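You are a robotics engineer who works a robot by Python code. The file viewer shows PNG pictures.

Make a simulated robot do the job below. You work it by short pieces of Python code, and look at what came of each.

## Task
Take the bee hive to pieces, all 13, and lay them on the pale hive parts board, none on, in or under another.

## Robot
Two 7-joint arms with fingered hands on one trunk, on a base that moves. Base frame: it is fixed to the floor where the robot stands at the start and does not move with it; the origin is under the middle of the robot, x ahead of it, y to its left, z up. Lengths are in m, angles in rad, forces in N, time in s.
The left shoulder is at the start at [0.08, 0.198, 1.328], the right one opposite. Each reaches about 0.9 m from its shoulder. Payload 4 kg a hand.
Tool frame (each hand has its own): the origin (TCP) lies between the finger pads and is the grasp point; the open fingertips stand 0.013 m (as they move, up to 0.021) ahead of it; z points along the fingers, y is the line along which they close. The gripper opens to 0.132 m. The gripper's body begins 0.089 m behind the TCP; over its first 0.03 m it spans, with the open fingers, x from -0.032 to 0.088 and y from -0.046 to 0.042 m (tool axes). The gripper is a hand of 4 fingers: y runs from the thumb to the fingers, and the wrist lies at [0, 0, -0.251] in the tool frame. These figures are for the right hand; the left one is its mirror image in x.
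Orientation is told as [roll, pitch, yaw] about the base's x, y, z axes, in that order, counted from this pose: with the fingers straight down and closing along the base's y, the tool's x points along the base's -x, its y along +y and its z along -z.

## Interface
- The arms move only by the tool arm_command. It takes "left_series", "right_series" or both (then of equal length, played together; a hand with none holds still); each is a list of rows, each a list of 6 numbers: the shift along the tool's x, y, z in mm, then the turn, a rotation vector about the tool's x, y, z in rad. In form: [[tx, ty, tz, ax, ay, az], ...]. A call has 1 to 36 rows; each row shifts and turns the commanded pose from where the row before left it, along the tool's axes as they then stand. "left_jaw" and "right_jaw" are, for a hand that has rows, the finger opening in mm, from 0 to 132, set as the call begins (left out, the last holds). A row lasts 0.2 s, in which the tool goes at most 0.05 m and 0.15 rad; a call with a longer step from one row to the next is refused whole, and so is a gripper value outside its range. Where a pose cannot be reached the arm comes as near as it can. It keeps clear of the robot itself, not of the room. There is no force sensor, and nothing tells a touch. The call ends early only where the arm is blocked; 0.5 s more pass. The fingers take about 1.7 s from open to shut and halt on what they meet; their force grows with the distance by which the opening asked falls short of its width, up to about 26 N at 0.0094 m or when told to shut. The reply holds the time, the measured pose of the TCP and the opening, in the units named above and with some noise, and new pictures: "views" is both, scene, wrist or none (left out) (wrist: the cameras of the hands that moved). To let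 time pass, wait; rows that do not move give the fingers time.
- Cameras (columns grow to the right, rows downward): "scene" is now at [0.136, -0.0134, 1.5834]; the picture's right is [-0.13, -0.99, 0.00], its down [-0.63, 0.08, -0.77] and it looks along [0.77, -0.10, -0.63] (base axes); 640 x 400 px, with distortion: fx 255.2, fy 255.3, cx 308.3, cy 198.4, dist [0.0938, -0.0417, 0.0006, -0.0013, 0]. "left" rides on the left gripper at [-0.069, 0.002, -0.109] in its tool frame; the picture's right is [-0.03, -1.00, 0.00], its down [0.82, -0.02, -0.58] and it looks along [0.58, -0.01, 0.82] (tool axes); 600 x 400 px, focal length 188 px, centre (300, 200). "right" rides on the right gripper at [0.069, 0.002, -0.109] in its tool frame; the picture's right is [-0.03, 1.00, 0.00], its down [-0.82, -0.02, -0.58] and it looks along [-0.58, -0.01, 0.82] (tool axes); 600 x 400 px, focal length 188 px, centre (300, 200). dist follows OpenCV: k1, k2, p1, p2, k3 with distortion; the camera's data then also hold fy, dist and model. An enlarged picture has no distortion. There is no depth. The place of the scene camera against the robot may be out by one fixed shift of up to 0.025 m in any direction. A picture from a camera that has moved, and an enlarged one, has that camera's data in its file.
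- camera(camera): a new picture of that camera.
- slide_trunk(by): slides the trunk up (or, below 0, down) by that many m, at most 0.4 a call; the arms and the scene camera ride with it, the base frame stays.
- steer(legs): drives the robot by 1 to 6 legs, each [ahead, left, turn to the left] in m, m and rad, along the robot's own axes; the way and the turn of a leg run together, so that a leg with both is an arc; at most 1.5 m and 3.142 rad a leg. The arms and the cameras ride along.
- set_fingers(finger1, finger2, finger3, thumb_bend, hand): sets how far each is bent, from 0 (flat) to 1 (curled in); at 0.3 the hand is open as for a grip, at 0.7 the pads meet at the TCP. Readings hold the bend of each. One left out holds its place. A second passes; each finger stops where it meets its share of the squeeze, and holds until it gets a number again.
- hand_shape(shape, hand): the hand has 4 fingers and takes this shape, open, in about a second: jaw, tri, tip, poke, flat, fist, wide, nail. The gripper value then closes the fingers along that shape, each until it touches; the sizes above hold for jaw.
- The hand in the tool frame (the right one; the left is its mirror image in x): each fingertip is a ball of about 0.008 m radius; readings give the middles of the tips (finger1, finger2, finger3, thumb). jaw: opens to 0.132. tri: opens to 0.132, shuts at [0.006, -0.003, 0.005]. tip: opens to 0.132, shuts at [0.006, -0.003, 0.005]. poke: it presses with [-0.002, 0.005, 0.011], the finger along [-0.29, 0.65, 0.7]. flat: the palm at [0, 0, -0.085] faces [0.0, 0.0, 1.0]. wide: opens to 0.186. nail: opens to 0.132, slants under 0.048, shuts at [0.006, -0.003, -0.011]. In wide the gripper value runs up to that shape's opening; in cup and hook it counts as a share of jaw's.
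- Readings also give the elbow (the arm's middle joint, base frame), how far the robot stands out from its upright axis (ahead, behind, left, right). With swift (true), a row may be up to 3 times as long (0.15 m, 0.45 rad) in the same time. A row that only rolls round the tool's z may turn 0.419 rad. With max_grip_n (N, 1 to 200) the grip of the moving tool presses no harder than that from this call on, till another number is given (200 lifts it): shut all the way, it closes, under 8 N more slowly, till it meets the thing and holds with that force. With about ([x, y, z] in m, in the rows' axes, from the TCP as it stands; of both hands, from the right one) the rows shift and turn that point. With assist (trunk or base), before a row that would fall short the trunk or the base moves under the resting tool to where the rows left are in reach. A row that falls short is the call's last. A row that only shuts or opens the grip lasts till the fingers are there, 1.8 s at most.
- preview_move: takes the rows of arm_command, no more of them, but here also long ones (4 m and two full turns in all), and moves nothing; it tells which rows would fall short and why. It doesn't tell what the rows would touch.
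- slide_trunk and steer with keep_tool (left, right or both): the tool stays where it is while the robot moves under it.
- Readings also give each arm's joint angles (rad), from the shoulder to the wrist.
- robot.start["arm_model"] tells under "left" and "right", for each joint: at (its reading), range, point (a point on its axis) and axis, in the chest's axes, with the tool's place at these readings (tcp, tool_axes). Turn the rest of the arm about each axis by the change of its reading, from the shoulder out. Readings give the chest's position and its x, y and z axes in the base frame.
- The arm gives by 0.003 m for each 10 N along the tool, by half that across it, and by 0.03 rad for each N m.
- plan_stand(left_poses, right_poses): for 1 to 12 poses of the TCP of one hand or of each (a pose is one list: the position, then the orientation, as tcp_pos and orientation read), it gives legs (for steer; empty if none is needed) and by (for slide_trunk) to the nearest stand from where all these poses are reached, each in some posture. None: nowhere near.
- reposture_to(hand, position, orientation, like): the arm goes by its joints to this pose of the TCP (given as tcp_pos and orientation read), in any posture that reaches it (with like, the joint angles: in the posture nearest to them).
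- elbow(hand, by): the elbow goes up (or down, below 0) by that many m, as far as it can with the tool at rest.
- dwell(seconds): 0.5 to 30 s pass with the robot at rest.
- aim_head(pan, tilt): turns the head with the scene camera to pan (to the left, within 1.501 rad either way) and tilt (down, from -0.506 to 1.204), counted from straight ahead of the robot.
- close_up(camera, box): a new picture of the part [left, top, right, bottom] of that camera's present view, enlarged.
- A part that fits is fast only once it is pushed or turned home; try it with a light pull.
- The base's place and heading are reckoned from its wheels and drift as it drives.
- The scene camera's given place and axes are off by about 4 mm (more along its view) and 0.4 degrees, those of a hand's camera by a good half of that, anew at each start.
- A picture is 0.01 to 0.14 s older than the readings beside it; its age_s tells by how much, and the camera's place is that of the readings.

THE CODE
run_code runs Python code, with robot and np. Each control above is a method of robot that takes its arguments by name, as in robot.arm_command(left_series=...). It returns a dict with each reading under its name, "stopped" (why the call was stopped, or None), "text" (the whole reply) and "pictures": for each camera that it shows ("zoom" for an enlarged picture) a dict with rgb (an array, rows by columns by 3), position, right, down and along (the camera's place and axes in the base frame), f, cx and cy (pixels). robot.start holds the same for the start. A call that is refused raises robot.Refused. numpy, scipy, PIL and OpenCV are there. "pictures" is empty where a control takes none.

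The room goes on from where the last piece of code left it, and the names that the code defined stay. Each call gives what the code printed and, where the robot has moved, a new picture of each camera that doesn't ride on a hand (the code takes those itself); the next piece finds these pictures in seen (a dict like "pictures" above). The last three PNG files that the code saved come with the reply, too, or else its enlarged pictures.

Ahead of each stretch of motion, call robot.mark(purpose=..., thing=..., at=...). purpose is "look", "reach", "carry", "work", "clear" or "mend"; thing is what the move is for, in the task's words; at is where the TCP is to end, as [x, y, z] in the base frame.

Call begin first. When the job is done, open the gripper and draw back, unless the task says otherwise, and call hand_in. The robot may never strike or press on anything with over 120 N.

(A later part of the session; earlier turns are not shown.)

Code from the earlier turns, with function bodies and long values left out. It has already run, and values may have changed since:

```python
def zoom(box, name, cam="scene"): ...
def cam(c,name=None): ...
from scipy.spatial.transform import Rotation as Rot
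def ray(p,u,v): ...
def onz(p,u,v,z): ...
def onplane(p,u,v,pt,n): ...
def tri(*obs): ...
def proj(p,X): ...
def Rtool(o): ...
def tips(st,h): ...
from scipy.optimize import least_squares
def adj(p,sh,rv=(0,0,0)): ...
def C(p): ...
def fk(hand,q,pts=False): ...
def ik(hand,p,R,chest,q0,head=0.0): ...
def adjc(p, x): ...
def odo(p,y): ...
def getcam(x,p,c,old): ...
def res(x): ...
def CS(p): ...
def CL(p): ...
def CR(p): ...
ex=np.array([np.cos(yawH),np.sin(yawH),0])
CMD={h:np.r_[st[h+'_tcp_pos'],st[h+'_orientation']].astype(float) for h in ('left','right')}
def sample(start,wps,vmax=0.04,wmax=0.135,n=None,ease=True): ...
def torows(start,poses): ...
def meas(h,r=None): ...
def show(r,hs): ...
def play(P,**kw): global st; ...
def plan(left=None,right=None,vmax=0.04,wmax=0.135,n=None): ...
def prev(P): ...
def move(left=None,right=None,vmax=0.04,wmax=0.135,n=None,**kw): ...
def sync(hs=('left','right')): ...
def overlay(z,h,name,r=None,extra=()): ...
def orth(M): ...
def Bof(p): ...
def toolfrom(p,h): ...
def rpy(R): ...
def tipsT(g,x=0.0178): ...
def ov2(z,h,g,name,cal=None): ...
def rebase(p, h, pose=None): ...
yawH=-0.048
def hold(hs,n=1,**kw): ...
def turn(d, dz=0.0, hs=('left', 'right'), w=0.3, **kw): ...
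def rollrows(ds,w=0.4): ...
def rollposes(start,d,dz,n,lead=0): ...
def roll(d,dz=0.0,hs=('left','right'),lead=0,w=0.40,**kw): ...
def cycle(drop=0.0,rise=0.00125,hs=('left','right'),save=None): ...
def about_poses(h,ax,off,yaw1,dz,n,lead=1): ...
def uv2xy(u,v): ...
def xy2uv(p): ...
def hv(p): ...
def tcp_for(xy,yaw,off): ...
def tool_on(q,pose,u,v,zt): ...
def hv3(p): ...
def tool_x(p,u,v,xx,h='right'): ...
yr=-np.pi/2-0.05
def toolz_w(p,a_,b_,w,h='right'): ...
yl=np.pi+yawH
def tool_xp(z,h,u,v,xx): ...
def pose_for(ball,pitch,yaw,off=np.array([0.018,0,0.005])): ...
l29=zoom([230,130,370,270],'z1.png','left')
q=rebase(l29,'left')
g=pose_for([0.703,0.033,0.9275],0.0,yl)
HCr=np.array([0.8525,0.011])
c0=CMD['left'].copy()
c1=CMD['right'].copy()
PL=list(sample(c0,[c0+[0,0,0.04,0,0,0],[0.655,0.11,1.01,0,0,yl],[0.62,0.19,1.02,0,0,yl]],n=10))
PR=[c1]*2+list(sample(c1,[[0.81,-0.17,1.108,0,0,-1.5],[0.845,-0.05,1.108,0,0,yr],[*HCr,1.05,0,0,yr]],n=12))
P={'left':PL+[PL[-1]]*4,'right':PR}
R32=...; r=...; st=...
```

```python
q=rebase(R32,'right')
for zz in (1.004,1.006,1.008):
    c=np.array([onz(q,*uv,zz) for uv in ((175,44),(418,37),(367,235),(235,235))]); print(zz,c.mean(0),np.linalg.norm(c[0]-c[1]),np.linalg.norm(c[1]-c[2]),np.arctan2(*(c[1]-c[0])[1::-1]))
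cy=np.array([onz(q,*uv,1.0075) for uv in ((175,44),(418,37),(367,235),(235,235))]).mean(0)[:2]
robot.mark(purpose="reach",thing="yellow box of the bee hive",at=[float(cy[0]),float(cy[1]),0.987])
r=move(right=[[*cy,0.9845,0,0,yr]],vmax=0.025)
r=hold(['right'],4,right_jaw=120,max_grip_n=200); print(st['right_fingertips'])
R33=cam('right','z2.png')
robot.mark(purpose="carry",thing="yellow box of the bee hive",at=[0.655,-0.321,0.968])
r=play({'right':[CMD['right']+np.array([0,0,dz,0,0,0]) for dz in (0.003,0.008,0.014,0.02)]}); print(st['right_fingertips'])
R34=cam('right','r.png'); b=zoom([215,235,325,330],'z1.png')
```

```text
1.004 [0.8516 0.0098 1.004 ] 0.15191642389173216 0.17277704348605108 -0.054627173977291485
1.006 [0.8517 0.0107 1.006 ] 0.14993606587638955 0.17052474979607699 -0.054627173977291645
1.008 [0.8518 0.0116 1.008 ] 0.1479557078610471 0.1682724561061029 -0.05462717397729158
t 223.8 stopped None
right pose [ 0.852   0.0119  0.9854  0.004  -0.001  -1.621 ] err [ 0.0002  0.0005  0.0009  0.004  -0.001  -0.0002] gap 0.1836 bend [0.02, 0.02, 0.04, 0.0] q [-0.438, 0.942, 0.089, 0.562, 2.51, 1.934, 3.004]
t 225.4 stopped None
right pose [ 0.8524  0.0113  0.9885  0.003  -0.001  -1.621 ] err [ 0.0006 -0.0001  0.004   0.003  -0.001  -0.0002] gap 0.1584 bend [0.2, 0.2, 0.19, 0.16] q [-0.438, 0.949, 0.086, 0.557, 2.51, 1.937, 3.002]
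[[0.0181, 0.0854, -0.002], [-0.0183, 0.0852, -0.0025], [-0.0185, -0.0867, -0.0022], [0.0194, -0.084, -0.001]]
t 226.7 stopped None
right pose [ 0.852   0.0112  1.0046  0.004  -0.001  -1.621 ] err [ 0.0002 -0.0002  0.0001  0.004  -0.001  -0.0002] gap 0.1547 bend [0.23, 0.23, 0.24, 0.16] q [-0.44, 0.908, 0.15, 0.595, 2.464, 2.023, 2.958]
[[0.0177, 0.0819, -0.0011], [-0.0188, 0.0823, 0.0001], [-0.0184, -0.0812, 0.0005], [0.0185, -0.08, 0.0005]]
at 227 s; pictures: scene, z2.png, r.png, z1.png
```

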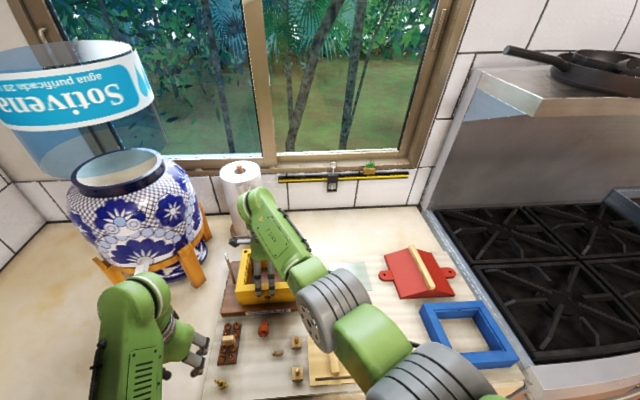

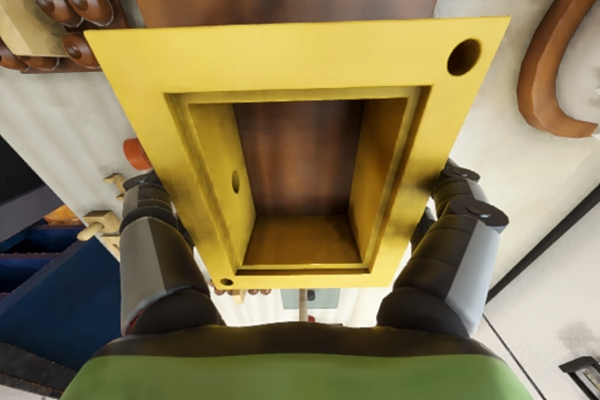

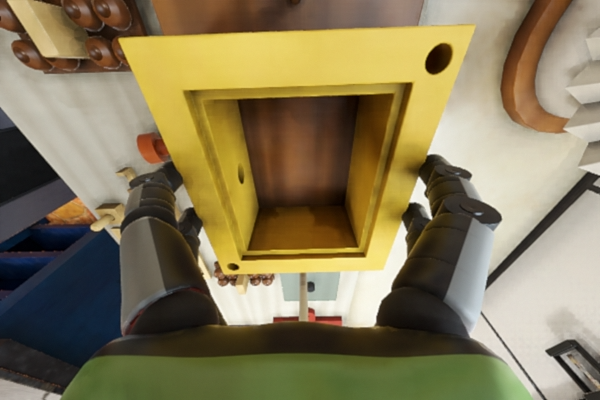

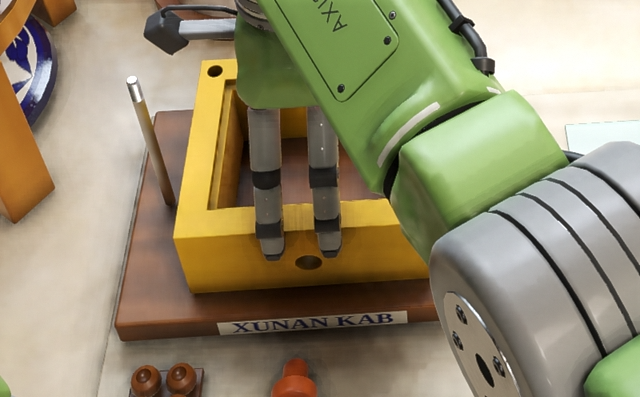

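```python
robot.mark(purpose="mend",thing="yellow box of the bee hive",at=[0.785,0.014,1.04])
c1=CMD['right'].copy(); c0=CMD['left'].copy()
yl2=1.5*np.pi-0.052; ro=0.35
def pose_r(mid,roll,yaw): return np.r_[np.array(mid)-Rtool([roll,0,yaw])@[0,0,0.005],roll,0,yaw]
wall=np.array([0.7896,0.014,0.983])
pre=pose_r(wall+[0,0,0.055],ro,yl2)
PR=[c1]*2+list(sample(c1,[c1+[0,0,0.075,0,0,0],[0.845,-0.06,1.11,0,0,-1.55],[0.80,-0.30,1.11,0,0,-1.0],[0.73,-0.53,1.08,0,0,-0.4]],n=18))
PL=[c0]*6+list(sample(c0,[[0.69,0.12,1.05,0.15,0,3.8],[0.76,0.04,1.055,0.3,0,4.45],pre],n=14))
P={'left':PL,'right':PR}; r=prev(P)
if 'fall short' not in r['text']:
    r=play(P,right_jaw=176,left_jaw=52)
    L35=cam('left','l.png'); b=zoom([215,235,325,330],'z1.png')
```

```text
every row is in reach
left fingertips at the last pose, as now bent (base frame): [[0.813, -0.006, 1.05], [0.815, 0.03, 1.05], [0.765, 0.033, 1.032], [0.763, -0.003, 1.032]]
right fingertips at the last pose, as now bent (base frame): [[0.745, -0.447, 1.083], [0.779, -0.461, 1.082], [0.715, -0.612, 1.083], [0.682, -0.596, 1.082]]
t 232.9 stopped None
left pose [0.7867 0.0145 1.0452 0.352  0.002  4.6562] err [-0.0012  0.0004  0.0025  0.002   0.002  -0.0042] gap 0.0522 bend [0.54, 0.54, 0.54, 0.54] q [-0.314, 0.045, 0.616, 1.463, 2.257, 2.229, 2.571]
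right pose [ 0.7318 -0.5297  1.0821 -0.002  -0.001  -0.402 ] err [ 0.0018  0.0003  0.0021 -0.002  -0.001  -0.002 ] gap 0.1754 bend [0.09, 0.08, 0.08, 0.0] q [0.585, 0.223, 1.267, 0.347, 2.286, 2.32, 0.536]
at 233 s; pictures: scene, l.png, z1.png
```

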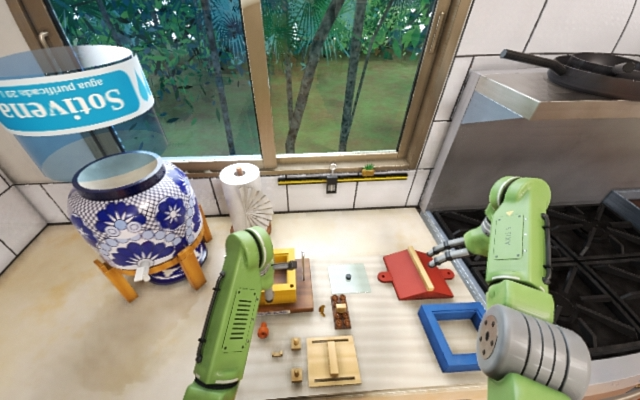

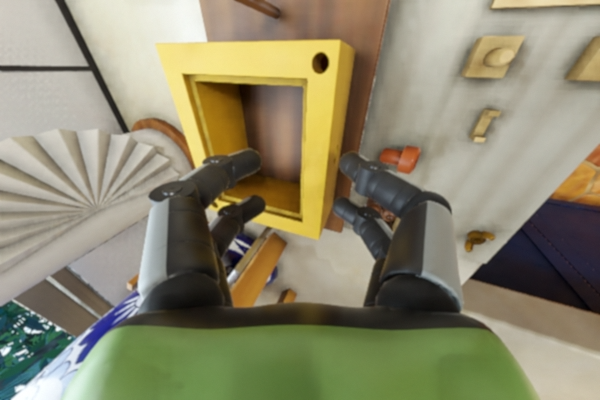

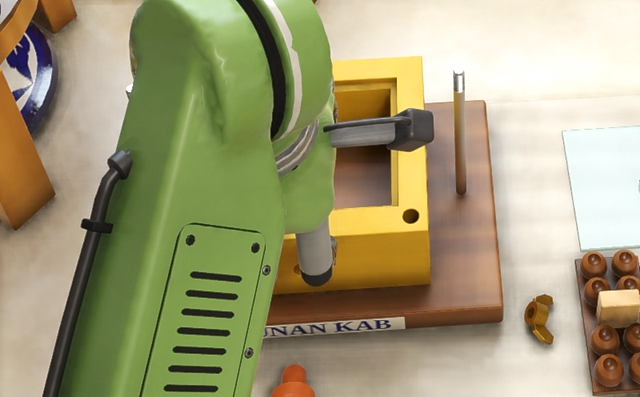

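```python
q=rebase(L35,'left')
for zz in (1.003,1.005):
    NRc,NLc,FRc=onz(q,339,39.5,zz),onz(q,318,239,zz),onz(q,156,44,zz); print(zz,NRc,NLc,(NRc+NLc)/2,np.linalg.norm(NRc-NLc),np.linalg.norm(NRc-FRc),np.arctan2(*(NLc-NRc)[1::-1]))
m=(onz(q,339,39.5,1.004)+onz(q,318,239,1.004))/2+ex*0.0125; wall=np.r_[m[:2],0.983]; print(wall)
g=pose_r(wall,ro,yl2)
robot.mark(purpose="reach",thing="yellow box of the bee hive",at=[float(v) for v in g[:3]])
r=move(left=[g],vmax=0.02,left_jaw=48)
r=hold(['left'],3,left_jaw=0,max_grip_n=200); print(st['left_fingertips'])
L36=cam('left','l.png')
```

```text
1.003 [ 0.7756 -0.0693  1.003 ] [0.7831 0.0999 1.003 ] [0.7794 0.0153 1.003 ] 0.16937168240303208 0.14810689250596715 1.5267559168189586
1.005 [ 0.7753 -0.0691  1.005 ] [0.7826 0.0978 1.005 ] [0.7789 0.0143 1.005 ] 0.1670371613070501 0.1460654729480461 1.5267559168189588
[0.7916 0.0142 0.983 ]
t 234.3 stopped None
left pose [0.7905 0.0138 0.9917 0.349  0.001  4.6562] err [ 0.0006 -0.0004  0.004  -0.001   0.001  -0.0042] gap 0.0491 bend [0.55, 0.55, 0.56, 0.55] q [-0.314, 0.056, 0.483, 1.449, 2.381, 2.021, 2.705]
t 236.0 stopped None
left pose [0.7884 0.0143 0.9917 0.342  0.     4.6572] err [-0.0015  0.0001  0.004  -0.008   0.     -0.0032] gap 0.0225 bend [0.64, 0.65, 0.64, 0.63] q [-0.312, 0.059, 0.483, 1.442, 2.377, 2.028, 2.7]
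[[-0.0186, 0.0168, 0.0051], [0.0187, 0.017, 0.0047], [0.0185, -0.019, 0.0053], [-0.0185, -0.0196, 0.0046]]
at 236 s; pictures: scene, l.png
```

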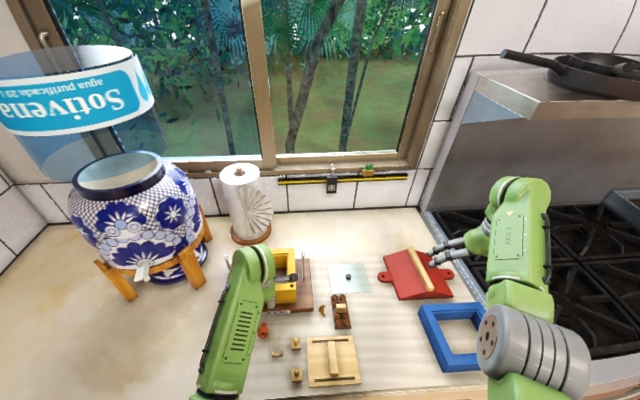

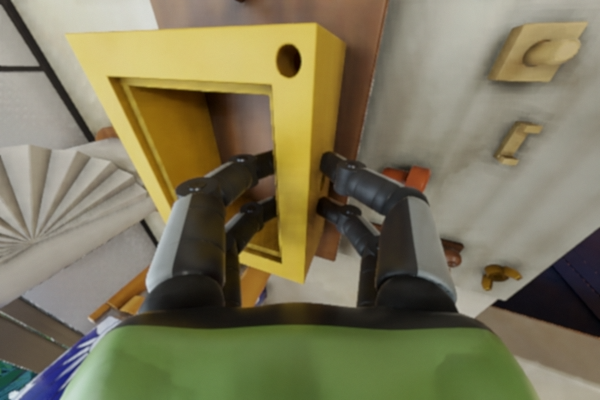

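```python
robot.mark(purpose="carry",thing="yellow box of the bee hive",at=[0.654,-0.26,0.968])
c0=CMD['left'].copy()
r=play({'left':[c0+np.array([0,0,dz,dz,0,0]) for dz in (0.002,0.006,0.011,0.017,0.022)]}); print(st['left_fingertips'])
L37=cam('left','l.png'); b=zoom([215,235,325,330],'z1.png')
```

```text
t 237.5 stopped None
left pose [0.7906 0.0135 1.0121 0.367  0.     4.6582] err [ 0.0007 -0.0007  0.0024 -0.005   0.     -0.0022] gap 0.0225 bend [0.64, 0.65, 0.64, 0.63] q [-0.316, 0.042, 0.527, 1.478, 2.342, 2.08, 2.669]
[[-0.0186, 0.0168, 0.0051], [0.0187, 0.017, 0.0047], [0.0185, -0.019, 0.0053], [-0.0176, -0.0198, 0.0042]]
at 238 s; pictures: scene, l.png, z1.png
```

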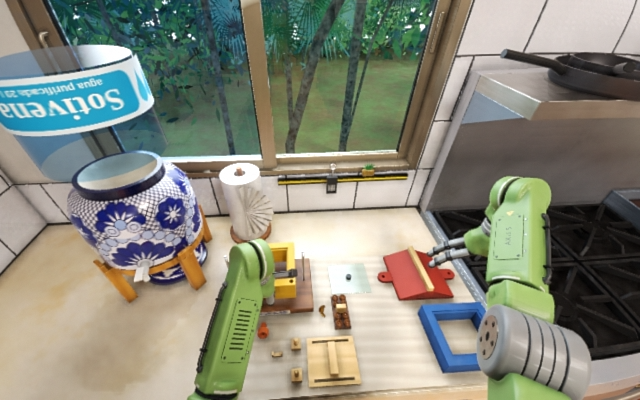

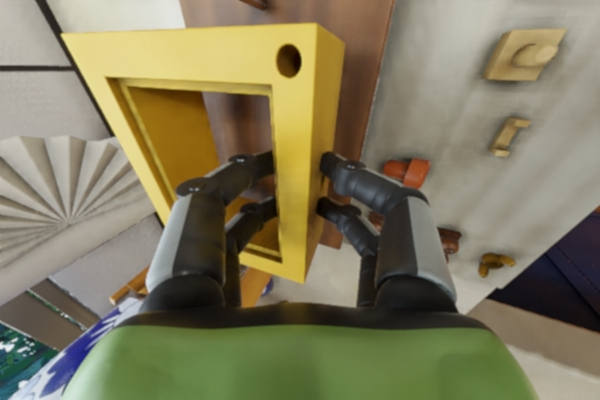

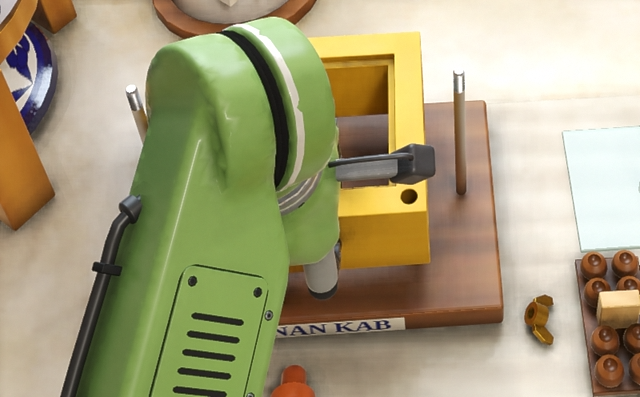

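```python
def boxpose(p,obs,pose):
    q=rebase(p,'left',pose)
    def f(x):
        R=Rot.from_euler('xyz',x[3:]).as_matrix(); return np.concatenate([proj(q,x[:3]+R@np.array(P_))-uv for P_,uv in obs])
    c=pose[:3]+Rot.from_euler('z',pose[5]-1.5*np.pi).apply([0.063,0,0.017])
    s=least_squares(f,np.r_[c,0,0,pose[5]-1.5*np.pi]); return s.x,np.abs(s.fun).max()
def obs(NR,FR,NL,NRb,rNR,rFR): return [((-0.075,-0.085,0),NR),((0.075,-0.085,0),FR),((-0.075,0.085,0),NL),((-0.075,-0.085,-0.07),NRb),((-0.0545,-0.0645,0),rNR),((0.0545,-0.0645,0),rFR)]
print(boxpose(L36,obs((317,23),(66,34),(304,283),(347,43),(271,85),(108,77)),c0))
bx,e=boxpose(L37,obs((317,23),(61,33),(304,283),(345,42),(271,85),(104,77)),CMD['left']); print(bx,e)
Rt=Rtool(CMD['left'][3:]); Tb_p=Rt.T@(bx[:3]-CMD['left'][:3]); Tb_R=Rt.T@Rot.from_euler('xyz',bx[3:]).as_matrix()
def tcp_for_box(cx,cy,ztop,yaw):
    R=Rot.from_euler('z',yaw).as_matrix()@Tb_R.T; e=rpy(R); e[2]+=2*np.pi*np.round((yaw+1.5*np.pi-e[2])/(2*np.pi))
    return np.r_[np.array([cx,cy,ztop])-R@Tb_p,e]
dst=uv2xy(0.105,0.487); yb=yawH-np.pi/2
W=[tcp_for_box(0.845,0.012,1.05,yawH),tcp_for_box(0.745,0.012,1.055,yawH-0.12),tcp_for_box(0.70,-0.11,1.055,yawH-0.8),tcp_for_box(0.665,-0.26,1.052,yb+0.12),tcp_for_box(dst[0]+0.001,dst[1]+0.002,1.035,yb),tcp_for_box(*dst,0.998,yb)]
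print(np.array(W)); P=plan(left=W,vmax=0.028,wmax=0.11); print(len(P['left'])); r=prev(P)
```

```text
(array([ 0.8542,  0.0131,  1.0034, -0.0062, -0.0033, -0.0449]), np.float64(1.6108395766654837))
[ 0.8538  0.0131  1.0278 -0.0087 -0.0401 -0.0452] 1.9340782085856745
[[ 0.7804  0.0135  1.0345  0.3318  0.0085  4.6576]
 [ 0.6811  0.0212  1.0395  0.3318  0.0085  4.5376]
 [ 0.6561 -0.0626  1.0395  0.3318  0.0085  3.8576]
 [ 0.6588 -0.1957  1.0365  0.3318  0.0085  3.2068]
 [ 0.653  -0.2542  1.0195  0.3318  0.0085  3.0868]
 [ 0.652  -0.2562  0.9825  0.3318  0.0085  3.0868]]
22
every row is in reach
left fingertips at the last pose, as now bent (base frame): [[0.632, -0.273, 0.987], [0.668, -0.275, 0.987], [0.67, -0.241, 0.975], [0.634, -0.239, 0.976]]
at 238 s; pictures: scene
```

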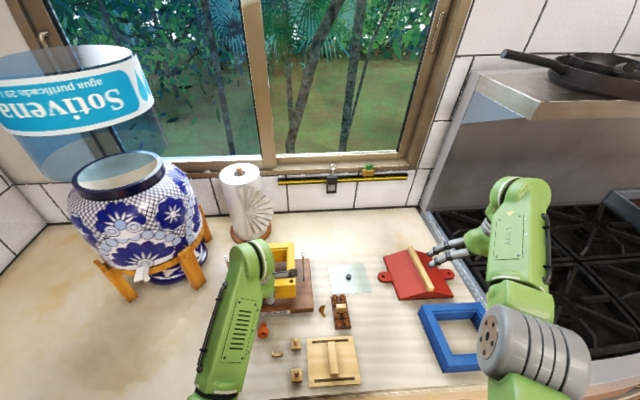

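```python
dmin=[]
for p in P['left']:
    R=Rtool(p[3:]); c=p[:3]+R@Tb_p; Rb=R@Tb_R
    dmin.append(min(np.linalg.norm(np.maximum(np.abs((Rb.T@(np.r_[rod,c[2]]-c))[:2])-[0.075,0.085],0)) for rod in ([0.8476,-0.099],[0.859,0.1214])))
print(np.array(dmin))
if min(dmin)>0.014:
    r=play(P); print(st['left_fingertips'])
    L38=cam('left','l.png'); b=zoom([300,280,520,400],'z1.png')
```

```text
[0.0243 0.025  0.0231 0.0213 0.0424 0.0597 0.0666 0.0662 0.059  0.0455 0.0323 0.0462 0.0694 0.088  0.1015 0.1094 0.1177 0.1355 0.1589 0.1828 0.1858 0.1859]
t 242.4 stopped None
left pose [ 0.6524 -0.2564  0.9864  0.329   0.014   3.085 ] err [ 0.0004 -0.0002  0.0039 -0.0028  0.0055 -0.0018] gap 0.0226 bend [0.65, 0.65, 0.64, 0.63] q [-0.747, 0.225, 0.485, 1.178, 2.7, 2.039, 1.625]
[[-0.0185, 0.0168, 0.0035], [0.0187, 0.017, 0.0047], [0.0185, -0.019, 0.0053], [-0.0176, -0.019, 0.0046]]
at 242 s; pictures: scene, l.png, z1.png
```

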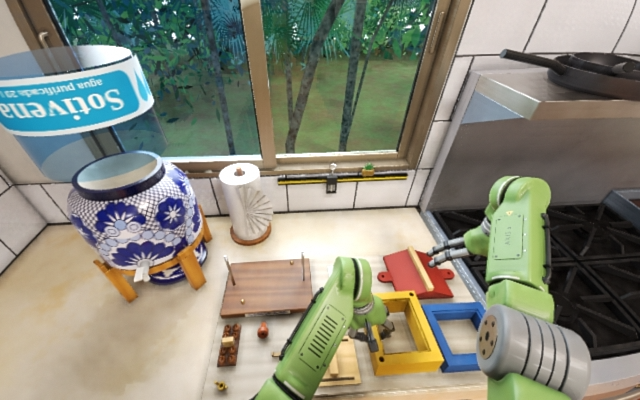

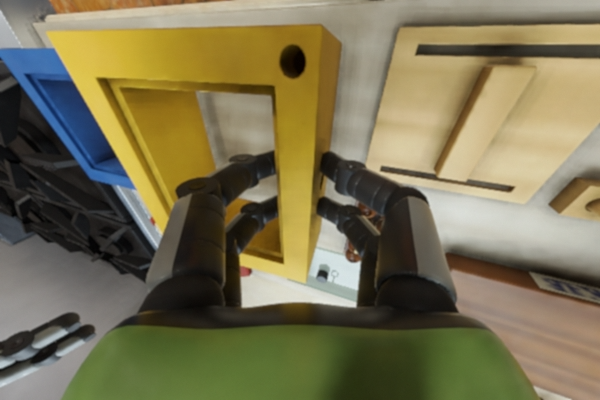

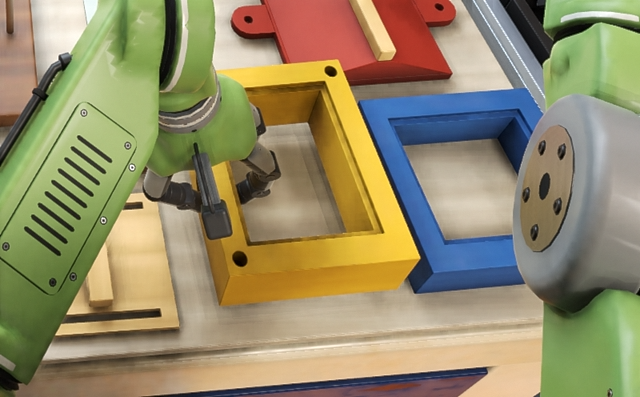

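```python
bx,e=boxpose(L38,obs((321,25),(46,30),(307,284),(342,43),(274,86),(97,78)),CMD['left']); print(bx,e,xy2uv(bx))
Rt=Rtool(CMD['left'][3:]); Tb_p=Rt.T@(bx[:3]-CMD['left'][:3]); Tb_R=Rt.T@Rot.from_euler('xyz',bx[3:]).as_matrix()
print(tcp_for_box(*dst,0.98,yb))
a=zoom([218,280,266,318],'z1.png'); b=zoom([272,246,320,284],'z2.png')
```

```text
[ 0.6508 -0.3192  1.0011  0.0013 -0.0489 -1.621 ] 1.5866355041300153 [0.1052 0.4854]
[ 0.6516 -0.2569  0.9645  0.283   0.0069  3.0886]
at 242 s; pictures: z1.png, z2.png
```

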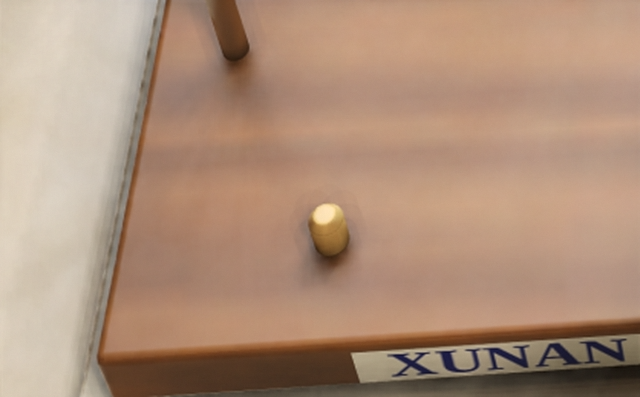

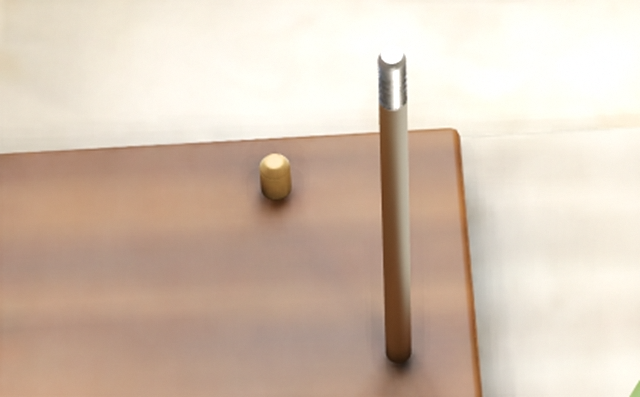

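```python
r=play({'left':[0.5*(CMD['left']+tcp_for_box(*dst,0.986,yb)),tcp_for_box(*dst,0.986,yb),tcp_for_box(*dst,0.982,yb),tcp_for_box(*dst,0.9795,yb)]}); print(st['left_fingertips'])
L39=cam('left','l.png'); b=zoom([340,285,460,395],'z1.png')
```

```text
t 243.4 stopped None
left pose [ 0.6502 -0.2583  0.968   0.288   0.005   3.087 ] err [-0.0014 -0.0014  0.004   0.005  -0.0019 -0.0016] gap 0.0226 bend [0.65, 0.65, 0.64, 0.63] q [-0.763, 0.258, 0.452, 1.129, 2.69, 2.009, 1.644]
[[-0.0185, 0.0168, 0.0035], [0.0187, 0.017, 0.0047], [0.0185, -0.019, 0.0053], [-0.0176, -0.019, 0.0046]]
at 243 s; pictures: scene, l.png, z1.png
```

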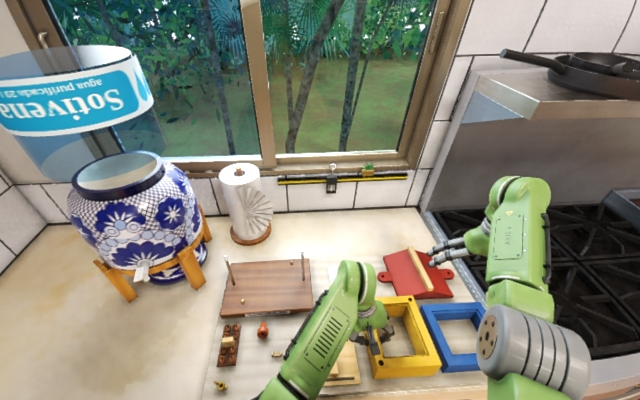

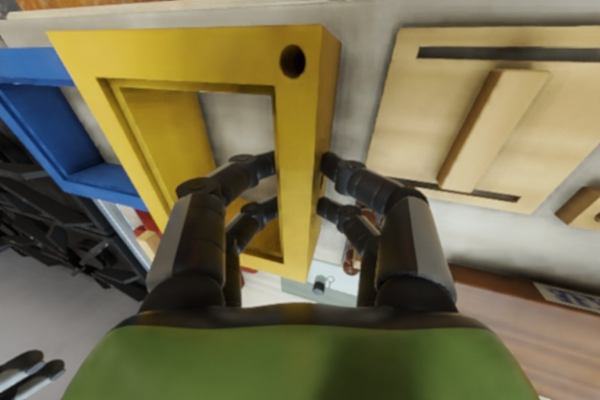

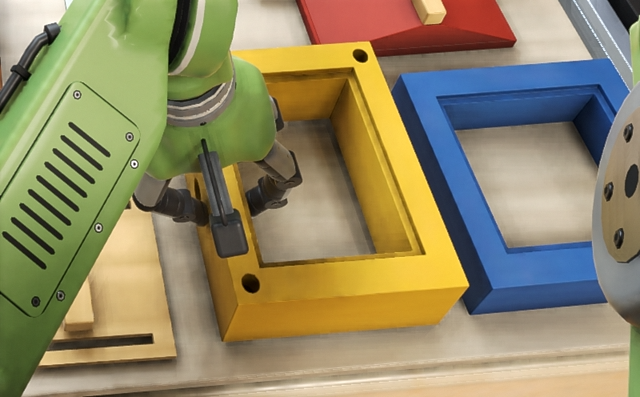

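```python
r=play({'left':[CMD['left']+[0,0,-0.0015,0,0,0]]})
robot.mark(purpose="clear",thing="yellow box of the bee hive",at=[0.62,0.19,1.04])
c0=CMD['left'].copy()
r=play({'left':[c0+[0,0,0.001,0,0,0]]*2+[c0+[0,0,dz,0,0,0] for dz in (0.012,0.035,0.06)]},left_jaw=50)
P=plan(left=[[0.66,-0.17,1.06,0.15,0,yl],[0.65,0.03,1.05,0,0,yl],[0.62,0.19,1.04,0,0,yl]],vmax=0.045); r=prev(P)
if 'fall short' not in r['text']:
    r=play(P,left_jaw=132)
    a=zoom([200,245,380,400],'z1.png'); b=zoom([320,235,530,400],'z2.png'); RR=cam('right','r.png')
```

```text
t 244.0 stopped None
left pose [ 0.6512 -0.2572  0.9657  0.288   0.005   3.087 ] err [-0.0004 -0.0003  0.0032  0.005  -0.0019 -0.0016] gap 0.0226 bend [0.65, 0.65, 0.64, 0.63] q [-0.761, 0.257, 0.449, 1.127, 2.693, 2.005, 1.644]
t 246.1 stopped None
left pose [ 0.6503 -0.2571  1.0251  0.285   0.004   3.086 ] err [-0.0013 -0.0002  0.0026  0.002  -0.0029 -0.0026] gap 0.0506 bend [0.55, 0.55, 0.55, 0.54] q [-0.759, 0.246, 0.571, 1.161, 2.567, 2.227, 1.546]
left hand would fall short: row 12 (row 12: the arm would meet the robot's body; short by 0.006 m and 0.0 rad; another posture of the arm reaches the last pose; with assist the robot looks for a place from which the rows are in reach)
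left fingertips at the last pose, as now bent (base frame): [[0.6, 0.158, 1.038], [0.636, 0.156, 1.038], [0.639, 0.222, 1.038], [0.603, 0.224, 1.038]]
at 246 s; pictures: scene
```

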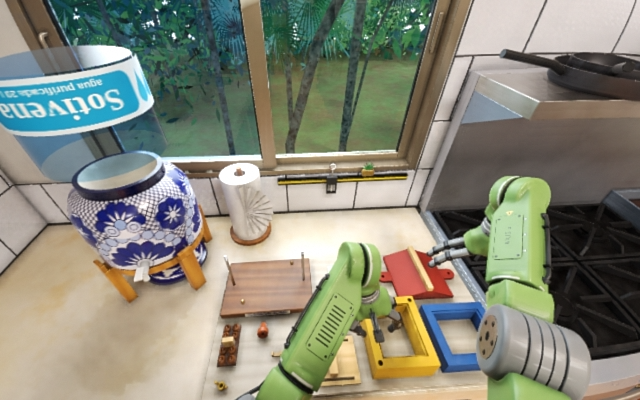

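```python
robot.mark(purpose="clear",thing="yellow box of the bee hive",at=[0.63,0.15,1.04])
P=plan(left=[[0.66,-0.17,1.06,0.15,0,yl],[0.65,0.02,1.05,0,0,yl],[0.63,0.15,1.04,0,0,yl]],vmax=0.045); r=prev(P)
if 'fall short' not in r['text']:
    r=play(P,left_jaw=132)
    a=zoom([200,245,380,400],'z1.png'); b=zoom([320,235,530,400],'z2.png'); LL=cam('left','l.png')
```

```text
every row is in reach
left fingertips at the last pose, as now bent (base frame): [[0.61, 0.118, 1.038], [0.646, 0.116, 1.038], [0.649, 0.182, 1.038], [0.613, 0.184, 1.038]]
t 248.9 stopped None
left pose [ 0.6303  0.1497  1.0429  0.002  -0.002   3.094 ] err [ 0.0003 -0.0003  0.0029  0.002  -0.002   0.0004] gap 0.1311 bend [0.3, 0.3, 0.3, 0.31] q [0.007, -0.726, 1.492, 1.196, 2.101, 2.578, 0.471]
at 249 s; pictures: scene, z1.png, z2.png, l.png
```

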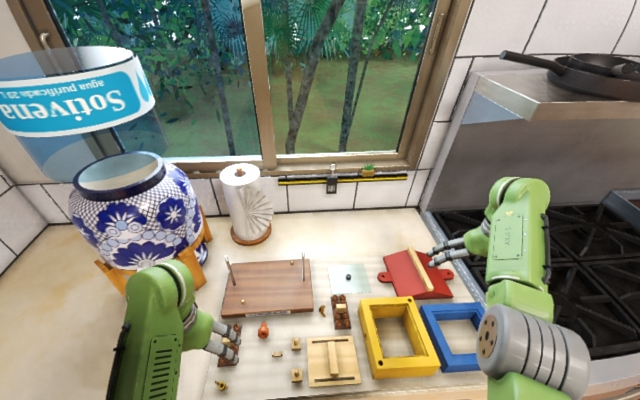

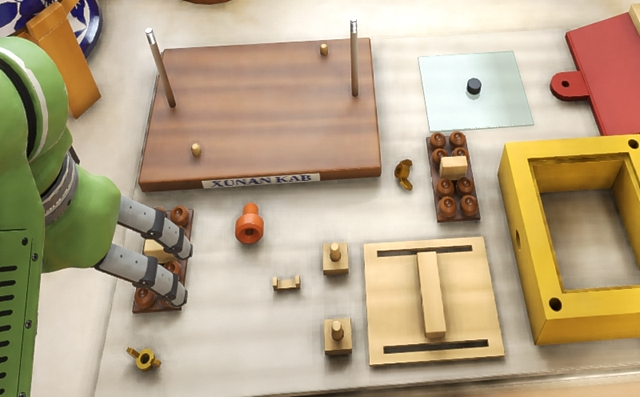

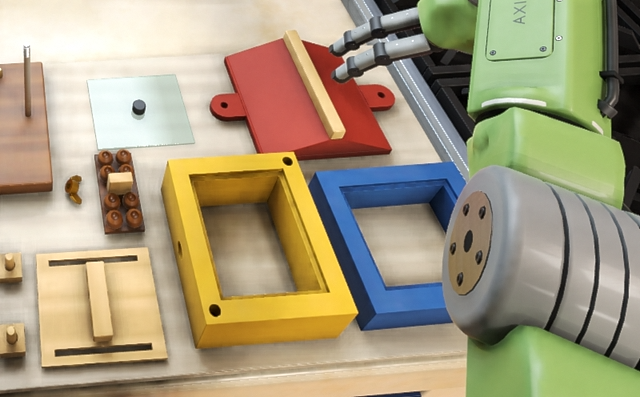

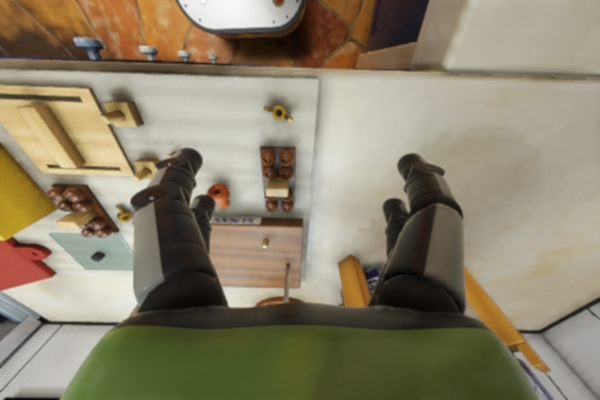

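```python
qa,qb=CS(a),CS(b)
for n,q_,z_,pts in (('base',qa,0.937,((138,182),(381,166),(370,39),(163,49))),('pane',qa,0.917,((419,57),(513,52),(533,124),(429,130))),('tray R',qa,0.917,((426,137),(480,219),(437,222))),('divider',qa,0.918,((363,244),(484,237),(505,356),(370,363))),
    ('yellow',qb,0.9835,((168,160),(295,153),(358,313),(208,323))),('blue',qb,0.9605,((317,172),(453,162),(374,315))),('roof',qb,0.926,((224,57),(257,153),(391,149),(395,96),(210,106))),('nut R',qa,0.92,((404,175),)),('nut L',qa,0.92,((145,360),)),('spout',qa,0.925,((250,225),))):
    print(n,[tuple(np.round(xy2uv(onz(q_,*p,z_)),3).tolist()) for p in pts])
RR=cam('right','r.png')
```

```text
base [(0.198, 0.01), (0.197, 0.278), (0.372, 0.278), (0.375, 0.009)]
pane [(0.353, 0.342), (0.352, 0.468), (0.247, 0.467), (0.248, 0.341)]
tray R [(0.24, 0.336), (0.14, 0.381), (0.14, 0.334)]
divider [(0.123, 0.253), (0.121, 0.381), (0.013, 0.379), (0.017, 0.252)]
yellow [(0.189, 0.411), (0.187, 0.561), (0.02, 0.559), (0.022, 0.412)]
blue [(0.174, 0.589), (0.175, 0.756), (0.024, 0.585)]
roof [(0.372, 0.542), (0.222, 0.54), (0.215, 0.712), (0.291, 0.756), (0.293, 0.5)]
nut R [(0.193, 0.304)]
nut L [(0.033, 0.043)]
spout [(0.148, 0.134)]
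at 249 s; pictures: r.png
```

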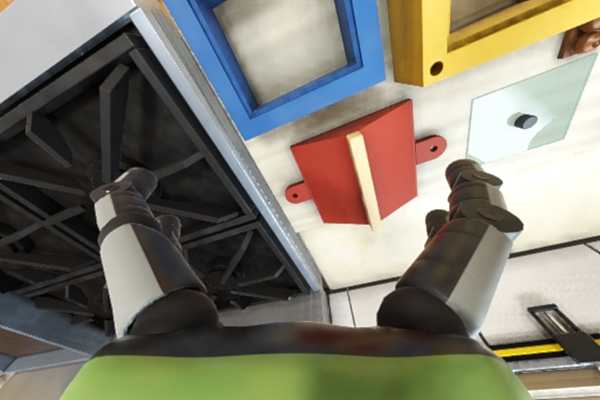

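Request:
hand_in()

```text
Handed in.
```

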